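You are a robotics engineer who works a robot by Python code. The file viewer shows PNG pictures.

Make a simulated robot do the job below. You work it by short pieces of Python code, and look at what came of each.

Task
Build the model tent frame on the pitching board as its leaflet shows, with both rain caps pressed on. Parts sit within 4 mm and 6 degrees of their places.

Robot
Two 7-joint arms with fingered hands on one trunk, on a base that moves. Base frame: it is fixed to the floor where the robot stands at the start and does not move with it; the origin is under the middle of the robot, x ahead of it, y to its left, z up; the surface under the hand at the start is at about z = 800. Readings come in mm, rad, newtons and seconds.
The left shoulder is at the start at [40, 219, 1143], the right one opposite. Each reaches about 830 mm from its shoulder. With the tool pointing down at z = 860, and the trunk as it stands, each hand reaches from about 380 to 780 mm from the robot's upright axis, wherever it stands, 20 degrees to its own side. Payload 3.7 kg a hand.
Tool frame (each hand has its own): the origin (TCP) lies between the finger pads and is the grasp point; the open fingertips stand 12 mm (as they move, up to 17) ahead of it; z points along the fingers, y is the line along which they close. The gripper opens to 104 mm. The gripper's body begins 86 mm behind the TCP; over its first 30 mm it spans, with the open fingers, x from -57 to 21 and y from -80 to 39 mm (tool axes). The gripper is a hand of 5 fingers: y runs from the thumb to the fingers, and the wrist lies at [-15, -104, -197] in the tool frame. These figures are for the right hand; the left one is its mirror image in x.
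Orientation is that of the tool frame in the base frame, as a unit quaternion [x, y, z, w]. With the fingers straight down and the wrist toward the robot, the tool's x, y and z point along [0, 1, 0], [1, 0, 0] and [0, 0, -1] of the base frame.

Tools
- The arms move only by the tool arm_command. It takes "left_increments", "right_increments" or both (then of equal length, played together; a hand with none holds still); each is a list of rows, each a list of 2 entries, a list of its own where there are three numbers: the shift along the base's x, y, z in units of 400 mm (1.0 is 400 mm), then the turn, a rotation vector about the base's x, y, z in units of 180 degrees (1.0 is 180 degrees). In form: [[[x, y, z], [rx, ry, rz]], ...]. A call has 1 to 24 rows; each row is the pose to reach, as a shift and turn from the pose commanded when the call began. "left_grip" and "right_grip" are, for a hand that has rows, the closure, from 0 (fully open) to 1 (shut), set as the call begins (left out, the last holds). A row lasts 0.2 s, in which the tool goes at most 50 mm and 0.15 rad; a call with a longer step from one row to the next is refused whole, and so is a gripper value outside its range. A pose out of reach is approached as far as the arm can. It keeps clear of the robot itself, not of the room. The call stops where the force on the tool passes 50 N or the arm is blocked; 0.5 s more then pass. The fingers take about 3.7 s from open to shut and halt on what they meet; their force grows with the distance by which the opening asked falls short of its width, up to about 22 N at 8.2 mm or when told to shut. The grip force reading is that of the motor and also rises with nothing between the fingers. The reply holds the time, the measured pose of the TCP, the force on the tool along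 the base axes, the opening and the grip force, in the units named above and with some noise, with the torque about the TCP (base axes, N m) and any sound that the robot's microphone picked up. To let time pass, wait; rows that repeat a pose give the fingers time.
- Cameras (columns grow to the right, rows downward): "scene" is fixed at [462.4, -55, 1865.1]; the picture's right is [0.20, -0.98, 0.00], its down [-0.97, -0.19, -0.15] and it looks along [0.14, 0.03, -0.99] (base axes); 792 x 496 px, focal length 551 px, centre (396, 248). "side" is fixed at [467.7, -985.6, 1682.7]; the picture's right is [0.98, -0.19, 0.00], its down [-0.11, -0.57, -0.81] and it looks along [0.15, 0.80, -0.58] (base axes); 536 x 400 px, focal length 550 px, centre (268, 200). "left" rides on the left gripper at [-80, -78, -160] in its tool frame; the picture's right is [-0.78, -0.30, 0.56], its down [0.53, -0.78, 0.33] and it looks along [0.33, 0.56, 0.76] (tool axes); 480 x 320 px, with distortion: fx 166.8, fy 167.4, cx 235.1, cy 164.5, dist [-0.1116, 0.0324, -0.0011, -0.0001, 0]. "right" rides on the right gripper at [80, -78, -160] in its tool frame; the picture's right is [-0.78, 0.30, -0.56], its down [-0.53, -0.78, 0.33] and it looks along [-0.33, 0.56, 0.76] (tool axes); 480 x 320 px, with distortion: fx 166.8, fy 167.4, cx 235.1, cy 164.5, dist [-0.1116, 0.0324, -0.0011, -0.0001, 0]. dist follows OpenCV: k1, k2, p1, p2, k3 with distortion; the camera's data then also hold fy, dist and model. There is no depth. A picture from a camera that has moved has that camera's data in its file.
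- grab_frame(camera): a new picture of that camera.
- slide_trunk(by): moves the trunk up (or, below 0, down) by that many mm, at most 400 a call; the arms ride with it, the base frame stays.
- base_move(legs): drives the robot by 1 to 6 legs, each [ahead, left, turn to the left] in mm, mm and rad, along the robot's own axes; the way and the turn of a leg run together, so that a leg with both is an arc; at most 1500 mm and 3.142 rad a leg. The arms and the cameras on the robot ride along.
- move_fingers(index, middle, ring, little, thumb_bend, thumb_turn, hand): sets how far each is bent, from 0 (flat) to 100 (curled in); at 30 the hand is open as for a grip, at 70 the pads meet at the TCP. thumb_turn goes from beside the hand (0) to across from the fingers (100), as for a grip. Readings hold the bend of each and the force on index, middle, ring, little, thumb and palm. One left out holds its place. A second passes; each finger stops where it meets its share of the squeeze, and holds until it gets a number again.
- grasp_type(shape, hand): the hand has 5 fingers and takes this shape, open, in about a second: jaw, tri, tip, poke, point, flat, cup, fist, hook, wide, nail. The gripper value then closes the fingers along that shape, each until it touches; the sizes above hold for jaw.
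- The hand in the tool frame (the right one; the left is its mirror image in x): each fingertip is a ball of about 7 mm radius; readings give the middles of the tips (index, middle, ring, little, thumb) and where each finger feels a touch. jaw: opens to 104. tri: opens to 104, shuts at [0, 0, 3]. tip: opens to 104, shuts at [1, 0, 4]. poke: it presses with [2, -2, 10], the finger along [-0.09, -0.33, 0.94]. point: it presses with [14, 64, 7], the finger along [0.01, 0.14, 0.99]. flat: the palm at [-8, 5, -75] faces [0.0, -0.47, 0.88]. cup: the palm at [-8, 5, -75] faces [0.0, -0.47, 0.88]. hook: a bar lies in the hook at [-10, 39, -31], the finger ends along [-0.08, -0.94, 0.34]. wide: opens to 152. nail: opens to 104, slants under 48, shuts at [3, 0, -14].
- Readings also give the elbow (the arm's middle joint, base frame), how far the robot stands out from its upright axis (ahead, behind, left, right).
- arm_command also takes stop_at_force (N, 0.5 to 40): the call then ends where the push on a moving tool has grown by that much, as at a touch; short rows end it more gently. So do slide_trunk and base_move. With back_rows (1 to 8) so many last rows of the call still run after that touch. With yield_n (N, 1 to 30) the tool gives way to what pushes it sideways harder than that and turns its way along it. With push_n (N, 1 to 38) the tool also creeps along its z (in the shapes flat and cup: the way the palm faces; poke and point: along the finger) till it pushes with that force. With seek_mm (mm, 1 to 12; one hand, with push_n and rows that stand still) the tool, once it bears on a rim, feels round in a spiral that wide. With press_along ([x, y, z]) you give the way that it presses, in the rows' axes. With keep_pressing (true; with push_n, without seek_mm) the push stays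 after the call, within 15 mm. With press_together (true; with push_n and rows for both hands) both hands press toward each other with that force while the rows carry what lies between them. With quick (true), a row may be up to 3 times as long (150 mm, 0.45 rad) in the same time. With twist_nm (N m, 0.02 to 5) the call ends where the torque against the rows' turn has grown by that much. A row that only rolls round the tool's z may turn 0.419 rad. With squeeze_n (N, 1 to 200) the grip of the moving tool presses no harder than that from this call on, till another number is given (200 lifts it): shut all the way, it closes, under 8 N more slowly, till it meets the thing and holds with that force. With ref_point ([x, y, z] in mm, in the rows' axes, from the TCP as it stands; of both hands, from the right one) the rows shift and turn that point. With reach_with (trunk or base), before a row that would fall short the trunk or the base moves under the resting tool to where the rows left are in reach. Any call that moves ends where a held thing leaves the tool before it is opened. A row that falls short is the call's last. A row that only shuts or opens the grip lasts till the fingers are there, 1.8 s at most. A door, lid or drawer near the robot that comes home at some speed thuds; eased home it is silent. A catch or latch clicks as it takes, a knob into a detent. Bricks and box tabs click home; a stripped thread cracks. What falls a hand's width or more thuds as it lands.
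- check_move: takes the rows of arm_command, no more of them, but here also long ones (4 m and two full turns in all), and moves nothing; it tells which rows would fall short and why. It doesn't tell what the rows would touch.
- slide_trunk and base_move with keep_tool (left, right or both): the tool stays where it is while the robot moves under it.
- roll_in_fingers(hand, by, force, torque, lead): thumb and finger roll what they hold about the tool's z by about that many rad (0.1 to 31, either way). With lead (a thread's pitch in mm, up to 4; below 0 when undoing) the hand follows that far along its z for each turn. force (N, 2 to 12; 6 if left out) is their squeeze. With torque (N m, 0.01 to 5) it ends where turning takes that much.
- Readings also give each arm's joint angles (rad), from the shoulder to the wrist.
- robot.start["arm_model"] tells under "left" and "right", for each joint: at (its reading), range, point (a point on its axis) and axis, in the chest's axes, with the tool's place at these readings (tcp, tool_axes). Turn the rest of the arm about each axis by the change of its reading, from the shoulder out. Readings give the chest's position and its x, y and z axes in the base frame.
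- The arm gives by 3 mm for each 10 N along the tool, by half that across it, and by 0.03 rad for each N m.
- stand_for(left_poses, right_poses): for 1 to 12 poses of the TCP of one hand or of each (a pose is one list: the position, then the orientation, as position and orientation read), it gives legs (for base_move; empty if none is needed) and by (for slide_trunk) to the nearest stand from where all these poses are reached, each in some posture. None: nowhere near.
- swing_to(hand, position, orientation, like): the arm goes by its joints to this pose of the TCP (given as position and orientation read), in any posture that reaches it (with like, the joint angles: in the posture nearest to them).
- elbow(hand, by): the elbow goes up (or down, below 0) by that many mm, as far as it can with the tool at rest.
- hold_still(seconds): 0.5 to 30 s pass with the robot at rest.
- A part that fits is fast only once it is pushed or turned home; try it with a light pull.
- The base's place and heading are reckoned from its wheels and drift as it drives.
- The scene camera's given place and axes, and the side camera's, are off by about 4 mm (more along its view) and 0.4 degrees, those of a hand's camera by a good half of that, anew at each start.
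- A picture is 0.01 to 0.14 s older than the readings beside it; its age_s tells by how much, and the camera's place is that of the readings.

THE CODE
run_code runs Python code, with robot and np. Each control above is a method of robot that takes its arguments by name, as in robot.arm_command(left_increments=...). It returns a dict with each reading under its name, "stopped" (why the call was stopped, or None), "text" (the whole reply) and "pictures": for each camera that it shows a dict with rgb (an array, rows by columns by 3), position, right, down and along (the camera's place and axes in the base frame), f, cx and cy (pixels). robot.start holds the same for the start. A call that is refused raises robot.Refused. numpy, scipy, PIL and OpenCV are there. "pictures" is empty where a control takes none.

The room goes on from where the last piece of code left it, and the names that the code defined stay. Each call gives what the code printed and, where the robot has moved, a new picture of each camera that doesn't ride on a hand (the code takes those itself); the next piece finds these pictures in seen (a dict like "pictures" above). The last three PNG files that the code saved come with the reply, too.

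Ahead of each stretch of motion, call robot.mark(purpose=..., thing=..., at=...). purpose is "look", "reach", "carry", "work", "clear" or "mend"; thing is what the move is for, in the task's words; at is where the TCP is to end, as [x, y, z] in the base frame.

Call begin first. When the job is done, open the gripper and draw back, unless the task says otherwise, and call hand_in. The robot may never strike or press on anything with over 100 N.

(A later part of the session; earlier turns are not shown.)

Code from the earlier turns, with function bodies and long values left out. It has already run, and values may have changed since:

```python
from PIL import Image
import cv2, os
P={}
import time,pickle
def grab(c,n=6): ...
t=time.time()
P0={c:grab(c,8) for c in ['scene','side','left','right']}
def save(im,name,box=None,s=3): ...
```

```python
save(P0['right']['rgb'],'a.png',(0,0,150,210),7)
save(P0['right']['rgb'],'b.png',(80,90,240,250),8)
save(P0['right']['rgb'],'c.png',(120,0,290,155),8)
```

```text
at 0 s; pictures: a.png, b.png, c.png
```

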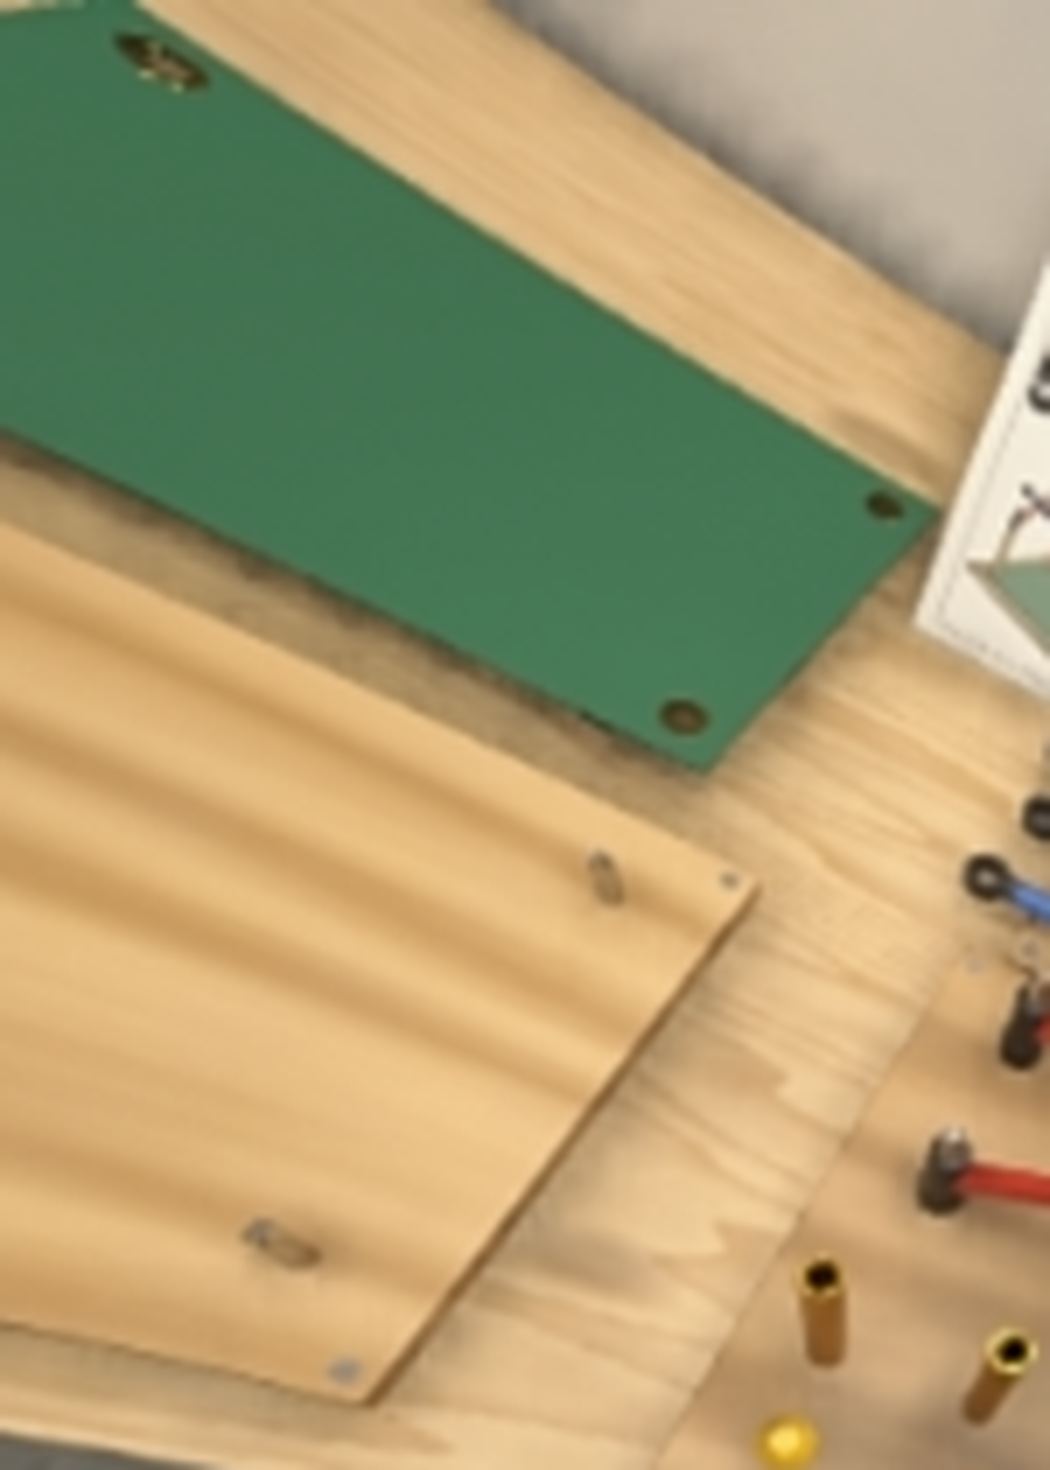

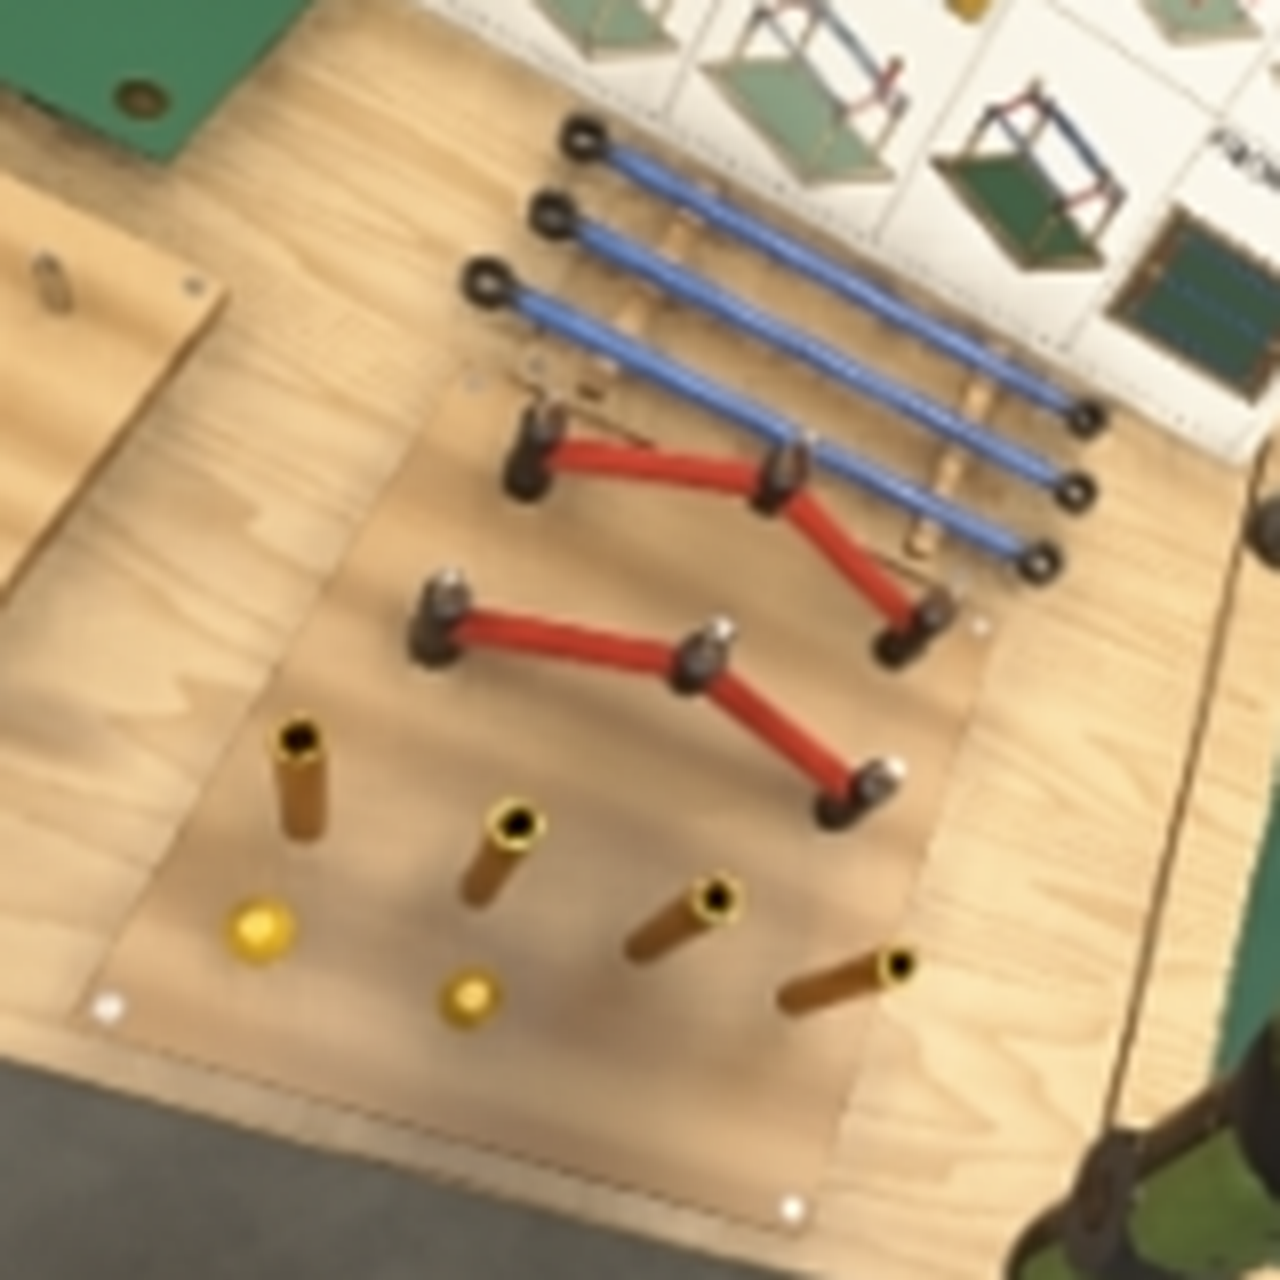

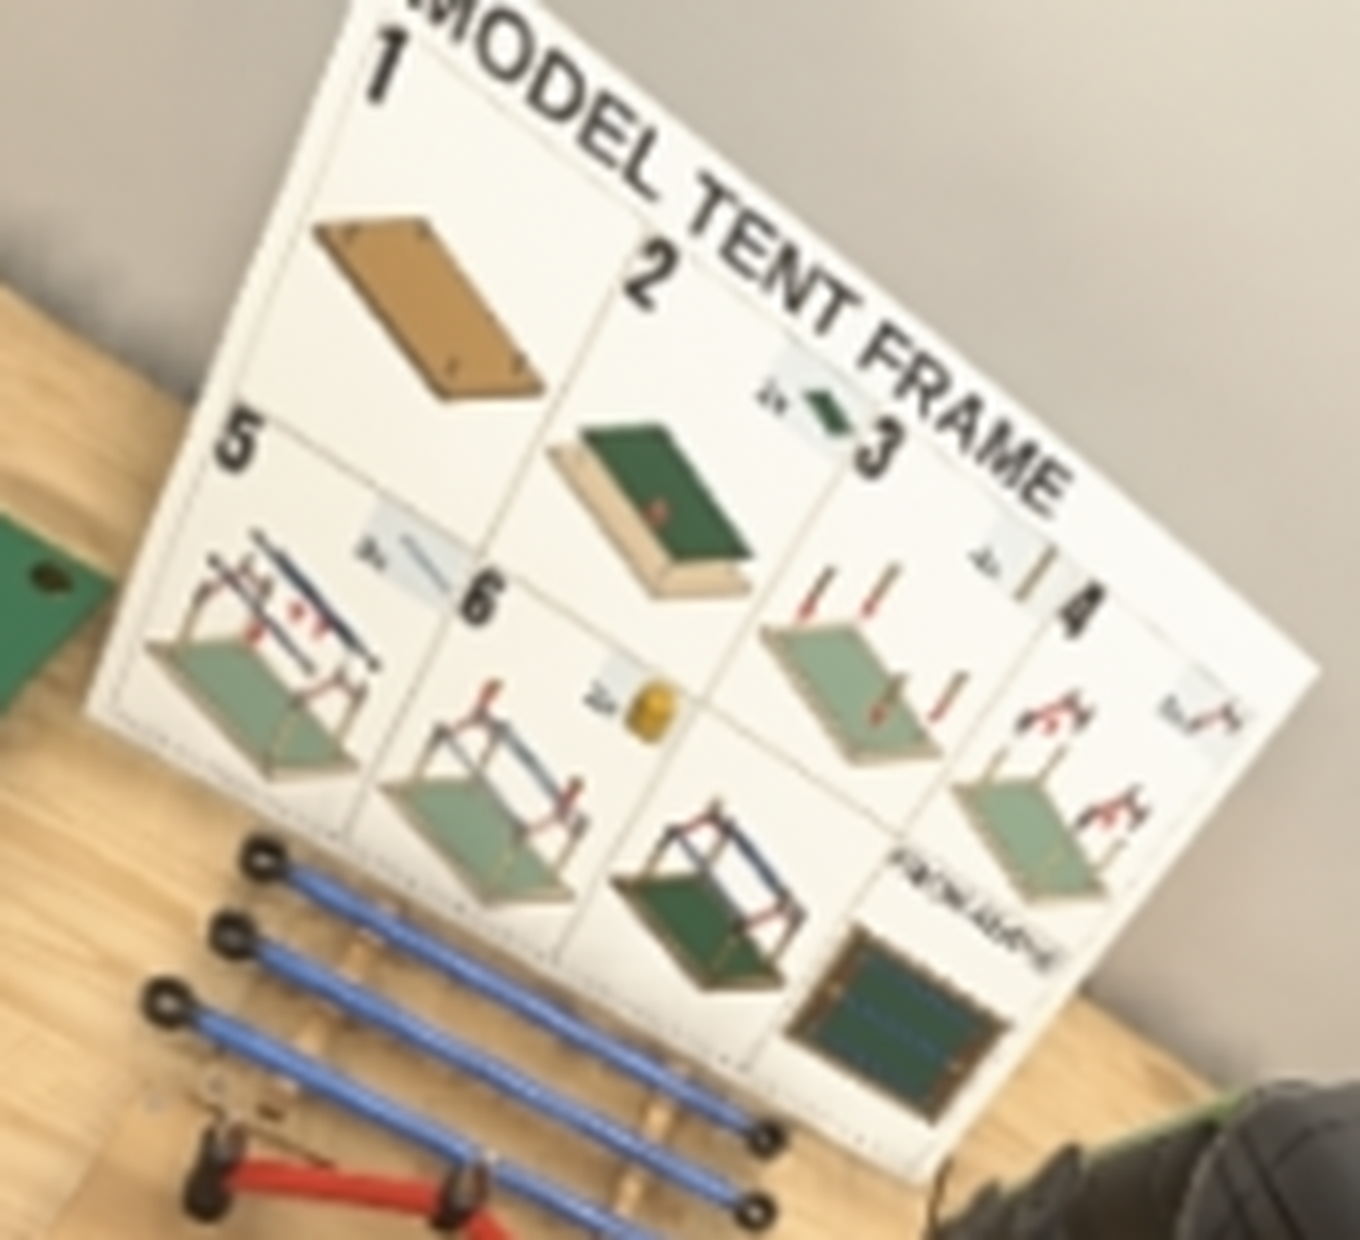

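```python
from scipy.spatial.transform import Rotation as Rot
from scipy.optimize import least_squares
np.set_printoptions(precision=2,suppress=True,linewidth=160)
CAL={c:np.zeros(6) for c in ['scene','side','left','right']}
def campose(p,cam,d=None):
    if d is None: d=CAL[cam]
    R=np.array([p['right'],p['down'],p['along']]).T
    U,S,Vt=np.linalg.svd(R); R=U@Vt
    return np.array(p['position'])+R@d[:3], R@Rot.from_rotvec(d[3:]).as_matrix()
def proj(p,cam,X,d=None):
    t,R=campose(p,cam,d)
    Y=(np.atleast_2d(X)-t)@R
    x=Y[:,0]/Y[:,2]; y=Y[:,1]/Y[:,2]
    if 'dist' in p:
        k1,k2,p1,p2,k3=p['dist']; r2=x*x+y*y; k=1+k1*r2+k2*r2*r2+k3*r2**3
        x,y=x*k+2*p1*x*y+p2*(r2+2*x*x), y*k+p1*(r2+2*y*y)+2*p2*x*y
    o=np.stack([p['f']*x+p['cx'],p.get('fy',p['f'])*y+p['cy']],1)
    return o[0] if np.ndim(X)==1 else o
def ray(p,cam,uv,d=None):
    t,R=campose(p,cam,d)
    x0=(uv[0]-p['cx'])/p['f']; y0=(uv[1]-p['cy'])/p.get('fy',p['f']); x,y=x0,y0
    if 'dist' in p:
        k1,k2,p1,p2,k3=p['dist']
        for i in range(50):
            r2=x*x+y*y; k=1+k1*r2+k2*r2*r2
            x,y=(x0-2*p1*x*y-p2*(r2+2*x*x))/k,(y0-p1*(r2+2*y*y)-2*p2*x*y)/k
    v=R@np.array([x,y,1]); return t,v/np.linalg.norm(v)
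def atz(p,cam,uv,z,d=None):
    t,v=ray(p,cam,uv,d); return t+v*(z-t[2])/v[2]
VIEWS={'sc0':('scene',P0['scene']),'si0':('side',P0['side']),'l0':('left',P0['left']),'r0':('right',P0['right'])}
OBS=[]
def add(view,x0,y0,s,d,sig=0.35):
    for k,v in d.items(): OBS.append((view,k,np.array([x0+v[0]/s,y0+v[1]/s]),v[2] if len(v)>2 else sig))
add('sc0',380,105,6,dict(tFL=(162,478),tFR=(819,521),tNL=(114,1197),tNR=(791,1243,.6),kNL=(212,424),kNR=(773,461),
 r3L=(146,125),r3R=(882,173),r2L=(156,242),r2R=(895,290),r1L=(130,361),r1R=(874,410),
 g2L=(266,513),g2M=(535,488),g2R=(757,548),g1L=(253,741),g1M=(524,727),g1R=(750,775),
 p1=(212,955),p2=(409,968),p3=(604,981),p4=(800,993)))
add('sc0',180,55,5,dict(sFL=(176,75),sFR=(866,123),sNL=(122,526),sNR=(829,574),eFL=(214,120),eFR=(818,160),eNL=(171,484),eNR=(787,526),
 bFL=(142,621),bFR=(897,671),bNR=(856,1197),nFL=(183,675,.6),nFR=(815,716,.6),nNR=(783,1113,.6)))
add('si0',165,150,6,dict(tNL=(245,773),tNR=(393,1201),tFR=(1042,1030),kNR=(1077,990),bNL=(86,213),bFL=(499,141),bFR=(703,501),bNR=(225,603),
 nNL=(148,183,.6),nFL=(462,128,.6),nFR=(621,422,.6),nNR=(271,493,.6),sFL=(914,46),sNR=(762,434),eFL=(893,66),eNR=(783,401),eFR=(1097,333,.7),
 p1=(422,553),p2=(466,653),p3=(514,756),p4=(564,872),r1L=(888,576,.6),r1R=(1152,1003,.6),r2L=(988,565,.6),r2R=(1266,987,.6),r3L=(1071,535,.6),r3R=(1358,948,.6),
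 g1L=(614,613,.6),g1M=(682,638,.6),g1R=(754,891,.6),g2L=(789,574,.6),g2M=(874,596,.8),g2R=(945,845,.8)))
add('l0',190,70,7,dict(sFR=(493,112),sNR=(724,311),sNL=(221,747),eFR=(477,148),eNR=(660,313),eFL=(127,487,.7),eNL=(230,697,.7),bFR=(848,309),bNR=(1335,715),bFL=(268,797),
 nFR=(823,360,.6),nNR=(1179,668,.6),nFL=(305,798,.6),nNL=(492,1160,.6),tFL=(1019,128),kNL=(1013,83)))
add('l0',280,0,7,dict(tNL=(1077,1025),p1=(1057,517),r3L=(156,501,.6),r2L=(232,525,.6),r1L=(291,579,.6),r3R=(660,33,.8),r1R=(902,38,.8),g2L=(517,432,.6),g1L=(731,518,.6),g2M=(786,36,.8),g1M=(1180,15,1)))
add('r0',0,0,7,dict(eFL=(162,62,.6),eFR=(884,504),eNR=(684,717),sFR=(941,513),sNR=(706,773),bFR=(729,880),bNR=(344,1369),nFR=(599,860,.6),nNR=(258,1233,.6)))
add('r0',80,90,8,dict(tFL=(474,381),tFR=(980,625),tNL=(108,1008),tNR=(792,1208),kNL=(537,365),kNR=(957,580),r3L=(583,138),r3R=(1085,417),r2L=(551,215),r2R=(1075,492),r1L=(487,282),r1R=(1038,563),
 p1=(299,738),p2=(517,823),p3=(716,897),p4=(899,964),g1L=(451,580,.6),g1M=(722,629,.6),g1R=(893,769,.6),g2L=(549,405,.8),g2M=(803,440,.8),g2R=(945,595,.8)))
PT={}
def tri(obs):
    A=np.zeros((3,3));b=np.zeros(3)
    for view,uv in obs:
        cam,p=VIEWS[view]; t,v=ray(p,cam,uv); M=np.eye(3)-np.outer(v,v); A+=M; b+=M@t
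    return np.linalg.solve(A,b)
VD={}
def BA(verbose=True):
    from collections import Counter
    cnt=Counter(o[1] for o in OBS); names=[k for k in cnt if cnt[k]>1]
    cams=list(CAL); hv=[v for v in VIEWS if VIEWS[v][0] in('left','right') and any(o[0]==v for o in OBS)]
    X0=[PT.get(k,None) if k in PT else tri([(o[0],o[2]) for o in OBS if o[1]==k]) for k in names]
    sc=np.array([1,1,1,1e-3,1e-3,1e-3])
    x0=np.concatenate([CAL[c]/sc for c in cams]+[VD.get(v,np.zeros(6))/sc for v in hv]+X0)
    n0=6*(len(cams)+len(hv))
    byv={v:[o for o in OBS if o[0]==v and o[1] in names] for v in VIEWS}
    def res(x,det=False):
        X=x[n0:].reshape(-1,3); out=[];dd={}
        for v,os_ in byv.items():
            if not os_: continue
            cam,p=VIEWS[v]; i=cams.index(cam); d=x[6*i:6*i+6]*sc
            if v in hv: j=len(cams)+hv.index(v); d=d+x[6*j:6*j+6]*sc
            e=proj(p,cam,X[[names.index(o[1]) for o in os_]],d)-np.array([o[2] for o in os_])
            dd[v]=[(o[1],ee) for o,ee in zip(os_,e)]
            out.append((e/np.array([o[3] for o in os_])[:,None]).ravel())
        for i,c in enumerate(cams):
            s=np.array([2.5,2.5,4,4,4,4]) if c in('scene','side') else np.array([1.5,1.5,2,3.5,3.5,2.5])
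            out.append(x[6*i:6*i+6]/s)
        for j in range(len(cams),len(cams)+len(hv)): out.append(x[6*j:6*j+6]/np.array([.4,.4,.4,1.5,1.5,1.5]))
        return dd if det else np.concatenate(out)
    r=least_squares(res,x0,loss='soft_l1',f_scale=2)
    for i,c in enumerate(cams): CAL[c]=r.x[6*i:6*i+6]*sc
    for j,v in enumerate(hv): VD[v]=r.x[6*(j+4):6*(j+4)+6]*sc
    for k,X in zip(names,r.x[n0:].reshape(-1,3)): PT[k]=X
    if verbose:
        for c in cams: print(c,CAL[c]/sc)
        for v,l in res(r.x,True).items(): print(v,'rms %.2f'%np.sqrt(np.mean([e@e for k,e in l])),[(k,e.round(1).tolist()) for k,e in l if np.linalg.norm(e)>0.9])
BA()
for k in sorted(PT): print(k,PT[k])
```

```text
scene [ 0.04  2.47  3.8  -8.94  0.29 -2.09]
side [-0.57  0.93 -2.55 -0.65 -0.99  1.63]
left [ 0.22 -0.08  0.39  0.17 -0.87 -0.73]
right [ 0.21 -1.54 -0.84  0.78  0.92  1.15]
sc0 rms 0.17 []
si0 rms 0.20 []
l0 rms 0.27 []
r0 rms 0.36 [('g2L', [0.3, -0.9])]
bFL [664.41 360.3  809.22]
bFR [703.57  66.   809.68]
bNR [499.59  38.82 809.38]
eFL [868.18 380.1  815.79]
eFR [899.4  139.72 817.42]
eNL [720.01 362.2  810.77]
eNR [750.56 120.07 815.04]
g1L [639.86 -68.27 871.75]
g1M [ 649.91 -143.29  923.01]
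g1R [ 659.54 -217.79  871.95]
g2L [709.98 -58.55 871.72]
g2M [ 720.53 -133.59  921.93]
g2R [ 729.55 -207.9   870.62]
kNL [754.34 -35.56 800.59]
kNR [ 778.59 -219.17  800.15]
nFL [641.18 329.64 836.72]
nFR [672.9   89.38 837.67]
nNL [490.89 309.18 838.42]
nNR [522.96  68.85 839.8 ]
p1 [568.77 -68.35 912.85]
p2 [ 576.41 -124.52  911.93]
p3 [ 583.92 -180.21  912.91]
p4 [ 591.44 -236.36  912.58]
r1L [764.73  -5.65 817.16]
r1R [ 796.37 -245.34  818.04]
r2L [805.88  -6.22 817.13]
r2R [ 837.9  -245.46  817.73]
r3L [844.38   4.93 817.5 ]
r3R [ 876.09 -234.43  818.2 ]
sFL [884.8  400.53 813.27]
sFR [920.72 124.68 811.98]
sNL [699.7  376.22 811.07]
sNR [735.83 100.26 812.72]
tFL [732.33 -22.96 804.05]
tFR [ 760.86 -236.89  803.23]
tNL [498.54 -54.25 802.55]
tNR [ 527.02 -268.34  803.54]
at 0 s; pictures: none, as the robot has not moved
```

```python
add('sc0',180,55,5,dict(lBL=(902,275,.6)))
add('si0',165,150,6,dict(lBL=(1052,430,.6)))
add('l0',190,70,7,dict(lBL=(594,152,.6)))
add('r0',0,0,7,dict(lBL=(917,624,.6)))
add('si0',330,115,6,dict(lTL=(450,50,.6),lTR=(1158,664,.6),lBR=(580,1362,.6)))
add('l0',0,0,3,dict(lTL=(620,18,.8)))
add('r0',120,0,8,dict(lTR=(1322,668,.6),lBR=(925,1185,.6)))
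BA(False)
d=(PT['bFL']-PT['bFR']); print(np.degrees(np.arctan2(-d[0],d[1])))
d=(PT['bFR']-PT['bNR']); print(np.degrees(np.arctan2(d[1],d[0])))
TH=np.radians(7.6); RT=Rot.from_euler('z',TH).as_matrix()
def uvz(X): return np.asarray(X)@RT
def xyz(U): return np.asarray(U,float)@RT.T
for k in sorted(PT): print(k,uvz(PT[k]))
for uv in [(100,297),(300,308),(380,315),(600,329)]: print('edge',uvz(atz(P0['scene'],'scene',uv,797)))
for uv in [(163,118),(160,150),(135,204),(130,275)]: print('obj',uvz(atz(P0['scene'],'scene',uv,803)))
for uv in [(252,470),(345,383),(437,475)]: print('base',atz(P0['scene'],'scene',uv,250))
for uv in [(190+630/7,70+405/7),(190+305/7,70+685/7)]: print('batten',uvz(atz(P0['left'],'left',uv,797.3)))
def ortho(view,z,u0,u1,v0,v1,s=3):
    cam,p=VIEWS[view]
    us=np.arange(u1,u0,-1/s); vs=np.arange(v1,v0,-1/s)
    U,V=np.meshgrid(us,vs,indexing='ij')
    X=xyz(np.stack([U.ravel(),V.ravel(),np.full(U.size,z)],1))
    o=proj(p,cam,X,CAL[cam]+VD.get(view,0))-0.5
    return cv2.remap(p['rgb'].astype(np.float32),o[:,0].reshape(U.shape).astype(np.float32),o[:,1].reshape(U.shape).astype(np.float32),cv2.INTER_CUBIC)
save(np.clip(P0['side']['rgb']/255,0,1)**0.55*255,'a.png',(270,150,360,230),14)
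save(P0['scene']['rgb'],'b.png',(440,195,620,400),6)
save(P0['side']['rgb'],'c.png',(150,80,300,215),8)
```

```text
7.592767740822175
7.59678032028426
bFL [706.04 269.32 809.32]
bFR [706.   -27.47 809.71]
bNR [500.26 -27.46 809.36]
eFL [910.57 261.99 815.99]
eFR [909.84  19.71 817.39]
eNL [761.45 263.9  810.75]
eNR [759.71  19.89 815.09]
g1L [ 625.14 -152.14  871.74]
g1M [ 625.19 -227.81  922.98]
g1R [ 624.89 -302.91  871.93]
g2L [ 695.91 -151.75  871.73]
g2M [ 696.46 -227.52  921.89]
g2R [ 695.58 -302.35  870.62]
kNL [ 742.92 -134.84  800.51]
kNR [ 742.76 -319.99  800.11]
lBL [872.17 -16.44 798.53]
lBR [ 869.62 -440.9   802.78]
lTL [1021.58  -16.47 1062.45]
lTR [1021.22 -439.78 1063.59]
nFL [678.97 242.   836.82]
nFR [678.69  -0.26 837.7 ]
nNL [527.32 241.64 838.41]
nNR [527.39  -0.8  839.8 ]
p1 [ 554.68 -142.83  912.83]
p2 [ 554.81 -199.51  911.94]
p3 [ 554.9  -255.68  912.9 ]
p4 [ 554.94 -312.32  912.54]
r1L [ 757.16 -106.56  817.16]
r1R [ 756.89 -348.3   817.96]
r2L [ 797.87 -112.56  817.12]
r2R [ 798.03 -353.9   817.64]
r3L [ 837.5  -106.6   817.49]
r3R [ 837.34 -348.01  818.12]
sFL [929.71 280.01 813.55]
sFR [929.03   1.99 811.85]
sNL [743.18 280.47 811.06]
sNR [742.5    2.21 812.76]
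tFL [ 722.77 -119.45  803.98]
tFR [ 722.84 -335.22  803.18]
tNL [ 486.91 -119.57  802.5 ]
tNR [ 486.89 -335.5   803.35]
edge [463.19 455.47 797.  ]
edge [468.14  69.64 797.  ]
edge [465.18 -84.5  797.  ]
edge [ 467.01 -505.59  797.  ]
obj [826.5  376.84 803.  ]
obj [760.18 374.46 803.  ]
obj [648.07 409.5  803.  ]
obj [508.9  400.64 803.  ]
base [-13.7  258.12 250.  ]
base [269.88  53.62 250.  ]
base [  75.84 -250.95  250.  ]
batten [748.67  51.98 797.3 ]
batten [749.14 234.84 797.3 ]
at 0 s; pictures: a.png, b.png, c.png
```

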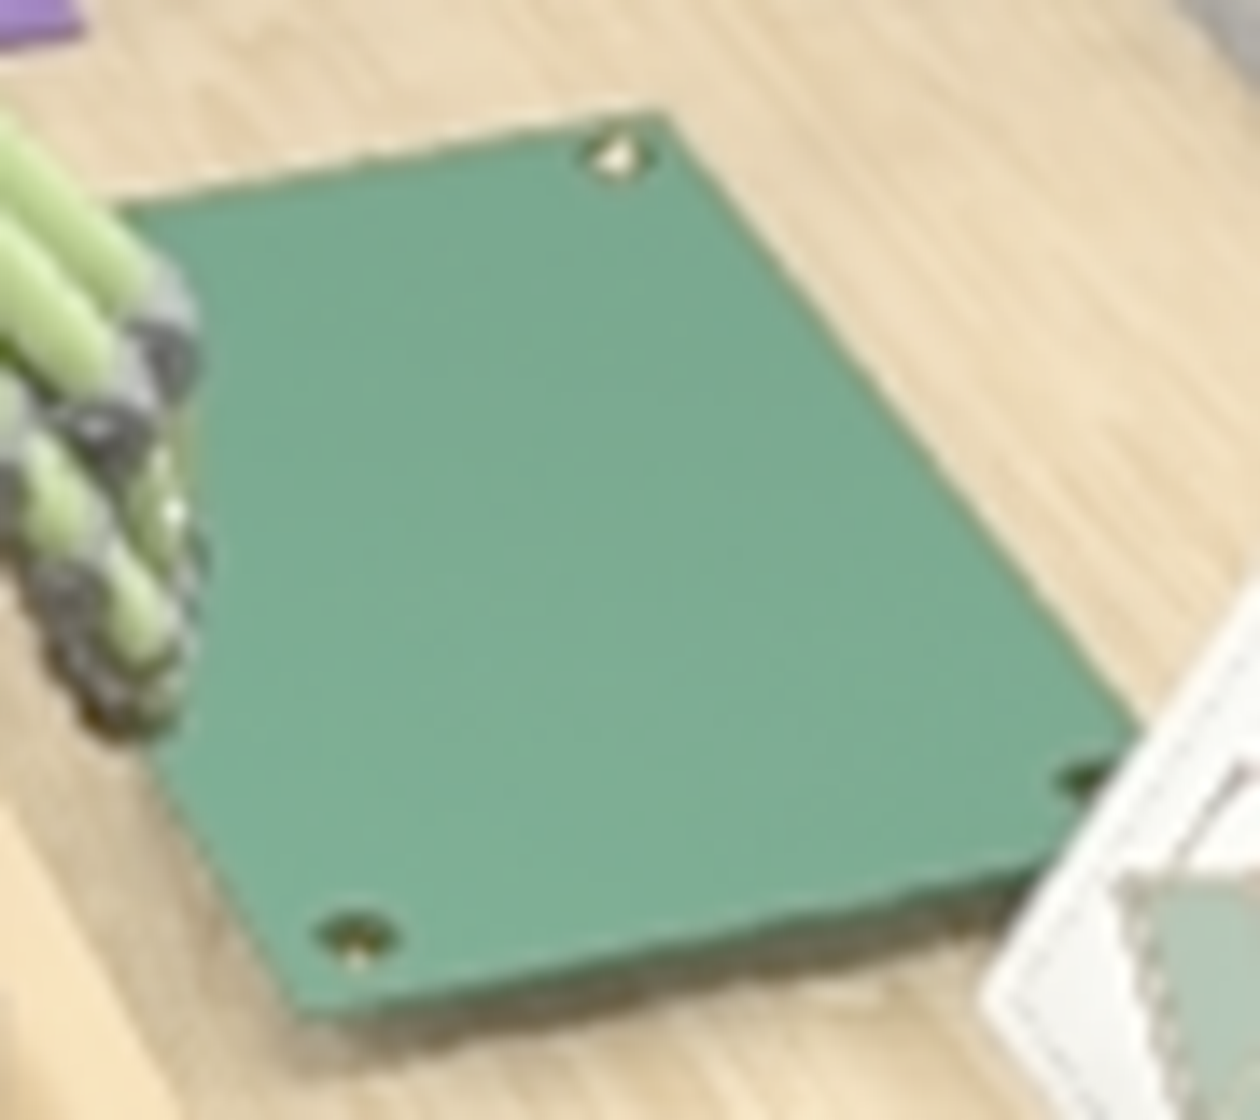

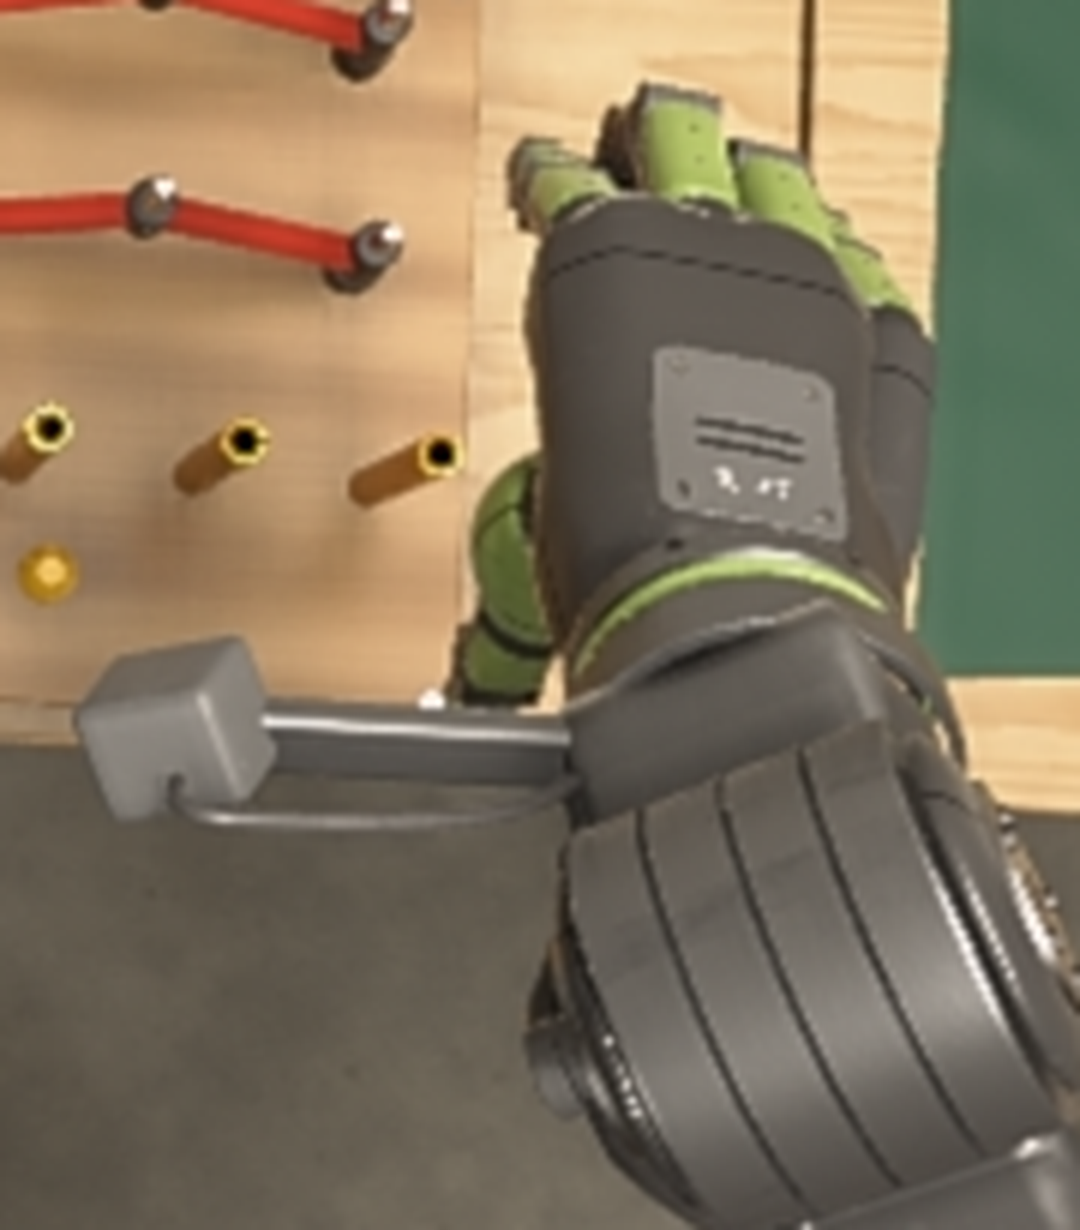

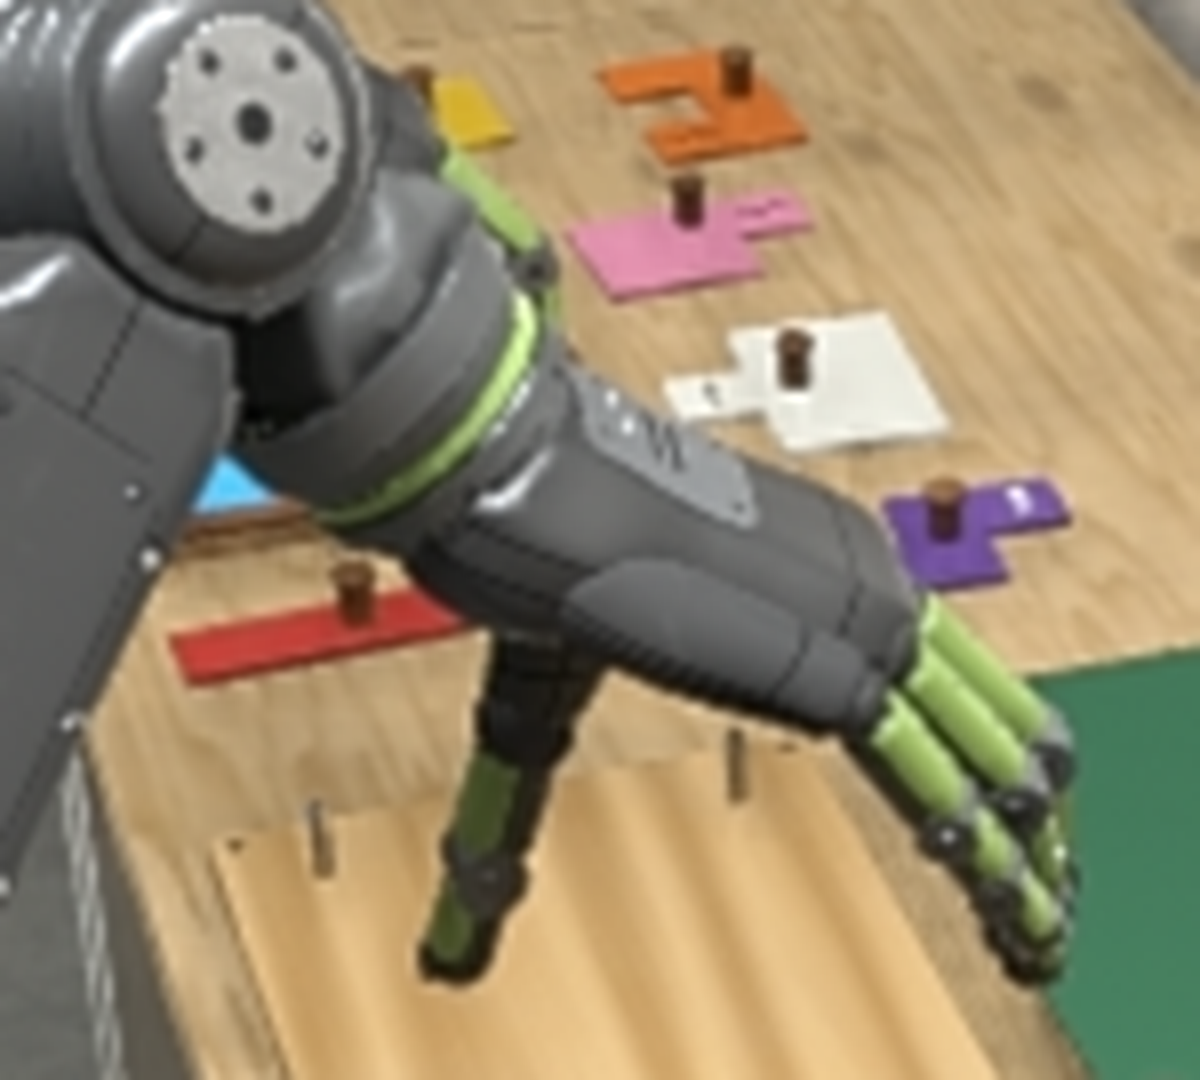

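```python
R0=np.array([[0,1,0],[1,0,0],[0,0,-1.]]).T
def ori(yaw=0,pitch=0,roll=0):
    # yaw about the vertical relative to the table; pitch>0: fingers point forward (tool z toward tool y); roll about tool y
    return Rot.from_euler('z',TH+np.radians(yaw)).as_matrix()@R0@Rot.from_euler('x',-np.radians(pitch)).as_matrix()@Rot.from_euler('y',np.radians(roll)).as_matrix()
def pose7(U,R): return list(map(float,xyz(U)))+list(map(float,Rot.from_matrix(R).as_quat()))
AM=robot.start['arm_model']
def fk(h,q):
    m=AM[h]; R=np.eye(3); t=np.zeros(3); pts=[]
    for i in range(7):
        a=np.array(m['axis'][i]); a/=np.linalg.norm(a); p=np.array(m['point'][i])
        pts.append(R@p+t)
        Ri=Rot.from_rotvec(a*(q[i]-m['at'][i])).as_matrix()
        t=t+R@(p-Ri@p); R=R@Ri
    return R@np.array(m['tcp'])+t, R@np.array(m['tool_axes']).T, np.array(pts)
def ik(h,X,R,base,q0=None):
    Rb=Rot.from_euler('z',base[3]).as_matrix(); Xc=Rb.T@(X-base[:3]); Rc=Rb.T@R
    rg=np.array(AM[h]['range']); q0=np.array(AM[h]['at']) if q0 is None else q0
    def f(q):
        p,Rr,_=fk(h,q); return np.concatenate([p-Xc,200*Rot.from_matrix(Rr@Rc.T).as_rotvec(),0.5*(q-q0),2*((q-rg.mean(1))/(rg[:,1]-rg[:,0])*2)**6])
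    r=least_squares(f,q0,bounds=(rg[:,0],rg[:,1])); return r.x,np.linalg.norm(r.fun[:6]),Rb@fk(h,r.x)[2][3]+base[:3]
Rp=[([807,-10,813],-3),([574,-30,820],-3),([555,-143,905],0),([555,-312,905],0),([527,242,915],30),([679,242,915],30),([527,0,915],0),([696,-228,890],0),([603,242,1010],90),([603,0,1010],90),([838,-228,818],0),([527,121,960],0),([679,121,960],0),([603,121,1020],0),([510,-143,818],0),([603,242,1040],30)]
Lp=[([807,292,813],3),([574,272,820],3)]
for bu,bv,bz in [(140,110,1142),(110,110,1142)]:
    base=np.r_[xyz([bu,bv,bz]),TH]; print(base)
    for U,y in Rp:
        q,e,el=ik('right',xyz(U),ori(y),base); print(U,y,q,'%.1f'%e,uvz(el).round())
    for U,y in Lp:
        q,e,el=ik('left',xyz(U),ori(y),base); print('L',U,y,q,'%.1f'%e,uvz(el).round())
print(robot.stand_for(left_poses=[pose7(U,ori(y)) for U,y in Lp],right_poses=[pose7(U,ori(y)) for U,y in Rp[:2]])['text'])
print(robot.stand_for(right_poses=[pose7(U,ori(y)) for U,y in Rp[:1]+Rp[3:14]])['text'])
```

```text
[ 124.22  127.55 1142.      0.13]
[807, -10, 813] -3 [ 1.38  0.33 -1.69  1.05 -2.2   0.92 -2.1 ] 0.0 [ 478. -194. 1083.]
[574, -30, 820] -3 [ 1.37  0.78 -1.81  2.15 -2.57  1.34 -1.5 ] 0.0 [ 411. -318. 1090.]
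[555, -143, 905] 0 [ 1.23  1.25 -1.35  2.32 -2.3   1.27 -1.99] 0.0 [ 290. -404. 1107.]
[555, -312, 905] 0 [ 1.15  1.63 -1.31  2.05 -1.96  0.84 -2.57] 0.0 [ 178. -427. 1148.]
[527, 242, 915] 30 [ 1.57  0.07 -1.67  1.88 -2.24  1.33 -1.74] 0.0 [ 495. -111. 1141.]
[679, 242, 915] 30 [ 1.53  0.03 -1.62  1.31 -2.09  1.07 -2.24] 0.0 [ 494.  -98. 1129.]
[527, 0, 915] 0 [ 1.62  0.73 -1.75  2.38 -2.3   1.52 -1.43] 0.0 [ 427. -306. 1152.]
[696, -228, 890] 0 [ 1.41  1.1  -1.54  1.67 -2.06  0.95 -2.42] 0.0 [ 336. -384. 1119.]
[603, 242, 1010] 90 [ 1.79  0.19 -1.66  1.64 -1.57  0.84 -3.  ] 58.6 [ 485. -151. 1210.]
[603, 0, 1010] 90 [ 2.45  0.57 -2.57  2.15 -1.63  0.17 -3.  ] 96.9 [ 365. -271. 1342.]
[838, -228, 818] 0 [ 1.37  0.57 -1.64  0.71 -1.68  0.69 -2.92] 0.1 [ 449. -263. 1085.]
[527, 121, 960] 0 [ 1.86  0.27 -1.78  2.15 -2.02  1.52 -1.21] 0.0 [ 476. -174. 1229.]
[679, 121, 960] 0 [ 1.66  0.27 -1.64  1.61 -2.12  1.39 -1.73] 0.0 [ 487. -174. 1169.]
[603, 121, 1020] 0 [ 1.88  0.31 -1.66  1.87 -1.93  1.49 -1.54] 0.0 [ 471. -186. 1236.]
[510, -143, 818] 0 [ 0.75  1.27 -1.23  2.38 -2.67  1.18 -1.87] 0.1 [ 258. -407. 1066.]
[603, 242, 1040] 30 [ 1.75  0.07 -1.47  1.59 -1.94  1.34 -2.1 ] 0.0 [ 490. -113. 1201.]
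L [807, 292, 813] 3 [ 1.04  0.4  -1.    1.09  0.6  -1.1   0.67] 0.0 [ 441.  437. 1003.]
L [574, 272, 820] 3 [ 0.85  0.83 -1.21  2.17  0.46 -1.47  1.28] 0.0 [353. 551. 999.]
[  94.49  123.58 1142.      0.13]
[807, -10, 813] -3 [ 1.37  0.23 -1.67  0.8  -2.11  0.86 -2.26] 0.0 [ 454. -161. 1079.]
[574, -30, 820] -3 [ 1.37  0.75 -1.78  2.05 -2.53  1.28 -1.57] 0.0 [ 387. -312. 1090.]
[555, -143, 905] 0 [ 1.27  1.19 -1.38  2.21 -2.28  1.24 -2.03] 0.0 [ 279. -396. 1106.]
[555, -312, 905] 0 [ 1.25  1.54 -1.39  1.95 -1.95  0.88 -2.6 ] 0.0 [ 176. -426. 1137.]
[527, 242, 915] 30 [ 1.55  0.08 -1.65  1.79 -2.23  1.28 -1.84] 0.0 [ 465. -115. 1135.]
[679, 242, 915] 30 [ 1.53 -0.02 -1.62  1.15 -2.03  1.02 -2.35] 0.0 [ 464.  -85. 1130.]
[527, 0, 915] 0 [ 1.58  0.73 -1.7   2.28 -2.29  1.48 -1.53] 0.0 [ 397. -306. 1143.]
[696, -228, 890] 0 [ 1.46  1.02 -1.59  1.53 -2.01  0.91 -2.47] 0.0 [ 329. -369. 1122.]
[603, 242, 1010] 90 [ 1.82  0.18 -1.72  1.58 -1.57  0.77 -3.  ] 70.2 [ 454. -146. 1219.]
[603, 0, 1010] 90 [ 2.41  0.54 -2.57  2.07 -1.65  0.14 -3.  ] 104.0 [ 345. -264. 1338.]
[838, -228, 818] 0 [ 1.38  0.45 -1.7   0.5  -1.57  0.65 -3.  ] 11.7 [ 436. -229. 1085.]
[527, 121, 960] 0 [ 1.81  0.29 -1.75  2.06 -2.05  1.5  -1.32] 0.0 [ 449. -181. 1214.]
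[679, 121, 960] 0 [ 1.64  0.24 -1.62  1.47 -2.12  1.35 -1.83] 0.0 [ 460. -164. 1163.]
[603, 121, 1020] 0 [ 1.84  0.3  -1.64  1.77 -1.96  1.47 -1.64] 0.0 [ 446. -183. 1223.]
[510, -143, 818] 0 [ 0.89  1.22 -1.32  2.28 -2.61  1.15 -1.9 ] 0.0 [ 249. -401. 1067.]
[603, 242, 1040] 30 [ 1.73  0.06 -1.47  1.47 -1.93  1.3  -2.2 ] 0.0 [ 460. -108. 1197.]
L [807, 292, 813] 3 [ 1.11  0.3  -1.    0.86  0.64 -1.02  0.57] 0.0 [ 428.  408. 1017.]
L [574, 272, 820] 3 [ 0.86  0.79 -1.16  2.06  0.49 -1.44  1.2 ] 0.0 [332. 540. 994.]
legs: [[225.0, 225.0, 0.0]]
by: 0.0
legs: [[225.0, 75.0, 0.0]]
by: 0.0
at 0 s; pictures: scene, side
```

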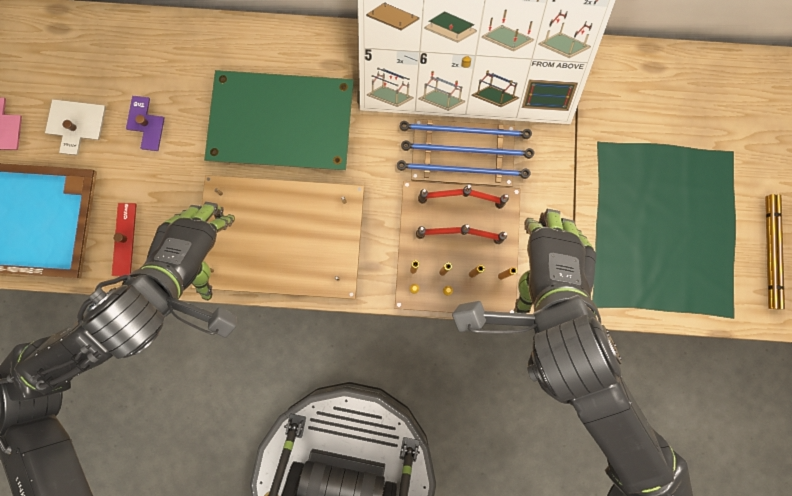

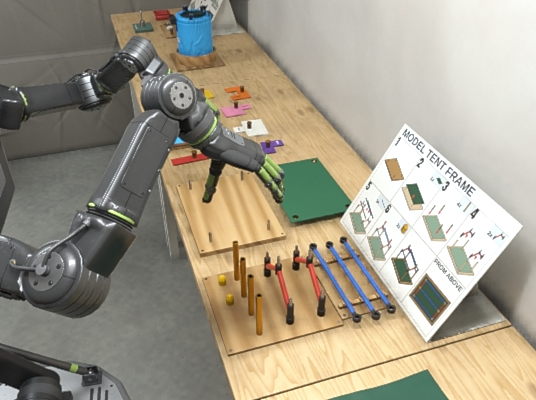

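```python
tgt=xyz([152,112,0])[:2]-np.array([4.1,-1.5]); th=TH+0.003
V=np.array([[np.sin(th)/th,-(1-np.cos(th))/th],[(1-np.cos(th))/th,np.sin(th)/th]])
leg=np.linalg.solve(V,tgt); print(leg,th)
robot.mark(purpose='reach',thing='groundsheet',at=xyz([717,-96,1141]).tolist())
S=robot.base_move(legs=[[float(leg[0]),float(leg[1]),float(th)]])
print(S['text'])
P1={c:grab(c,6) for c in ['scene','side','left','right']}
save(P1['left']['rgb'],'b.png',None,3)
save(P1['right']['rgb'],'c.png',None,3)
```

```text
[140.54 123.48] 0.13564502315156904
time_s: 2.1
left_position: [605.0, 429.5, 1035.6]
left_orientation: [0.657, 0.754, -0.001, 0.0]
left_force: [-0.2, -0.9, -0.4]
left_ft_torque: [-0.01, -0.06, 0.02]
left_opening: 103.4
left_finger_force: 0.0
left_shape: jaw
left_bend: [30.0, 30.0, 30.0, 30.0, 30.0, 97.0]
left_finger forces: [0.1, 0.1, 0.1, 0.0, 0.0, 0.0]
left_fingertips: [[-5.6, 58.4, 3.0], [11.1, 59.8, 3.5], [27.7, 59.9, 0.0], [42.5, 56.7, -18.9], [0.0, -58.7, 2.4]]
left_joint angles: [1.18, 0.808, -0.73, 1.962, 0.958, -1.766, 0.796]
left_elbow: [327.7, 601.4, 1069.6]
right_position: [724.0, 2.9, 1139.5]
right_orientation: [0.657, 0.754, -0.002, 0.0]
right_force: [-0.3, -0.2, -0.1]
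right_ft_torque: [-0.03, -0.01, -0.01]
right_opening: 103.7
right_finger_force: 0.1
right_shape: jaw
right_bend: [30.0, 30.0, 30.0, 30.0, 30.0, 97.0]
right_finger forces: [0.0, 0.0, 0.1, 0.0, 0.0, 0.0]
right_fingertips: [[6.1, 58.3, 2.8], [-10.3, 59.7, 4.1], [-29.0, 59.2, -0.7], [-43.0, 57.3, -18.8], [0.5, -58.9, 1.9]]
right_joint angles: [1.628, 0.661, -0.986, 1.552, -2.035, 1.738, -2.428]
right_elbow: [485.5, -225.8, 1171.6]
trunk travel left (down, up): [-380.0, 92.0]
robot x, y, heading: [135.6, 131.1, 0.136]
stands out: [644.0, 356.0, 518.0, 479.0]
chest position: [135.7, 133.2, 1141.2]
chest axes: [[0.9907, 0.1364, -0.0029], [-0.1364, 0.9907, -0.0005], [0.0028, 0.0009, 1.0]]
at 2 s; pictures: scene, side, b.png, c.png
```

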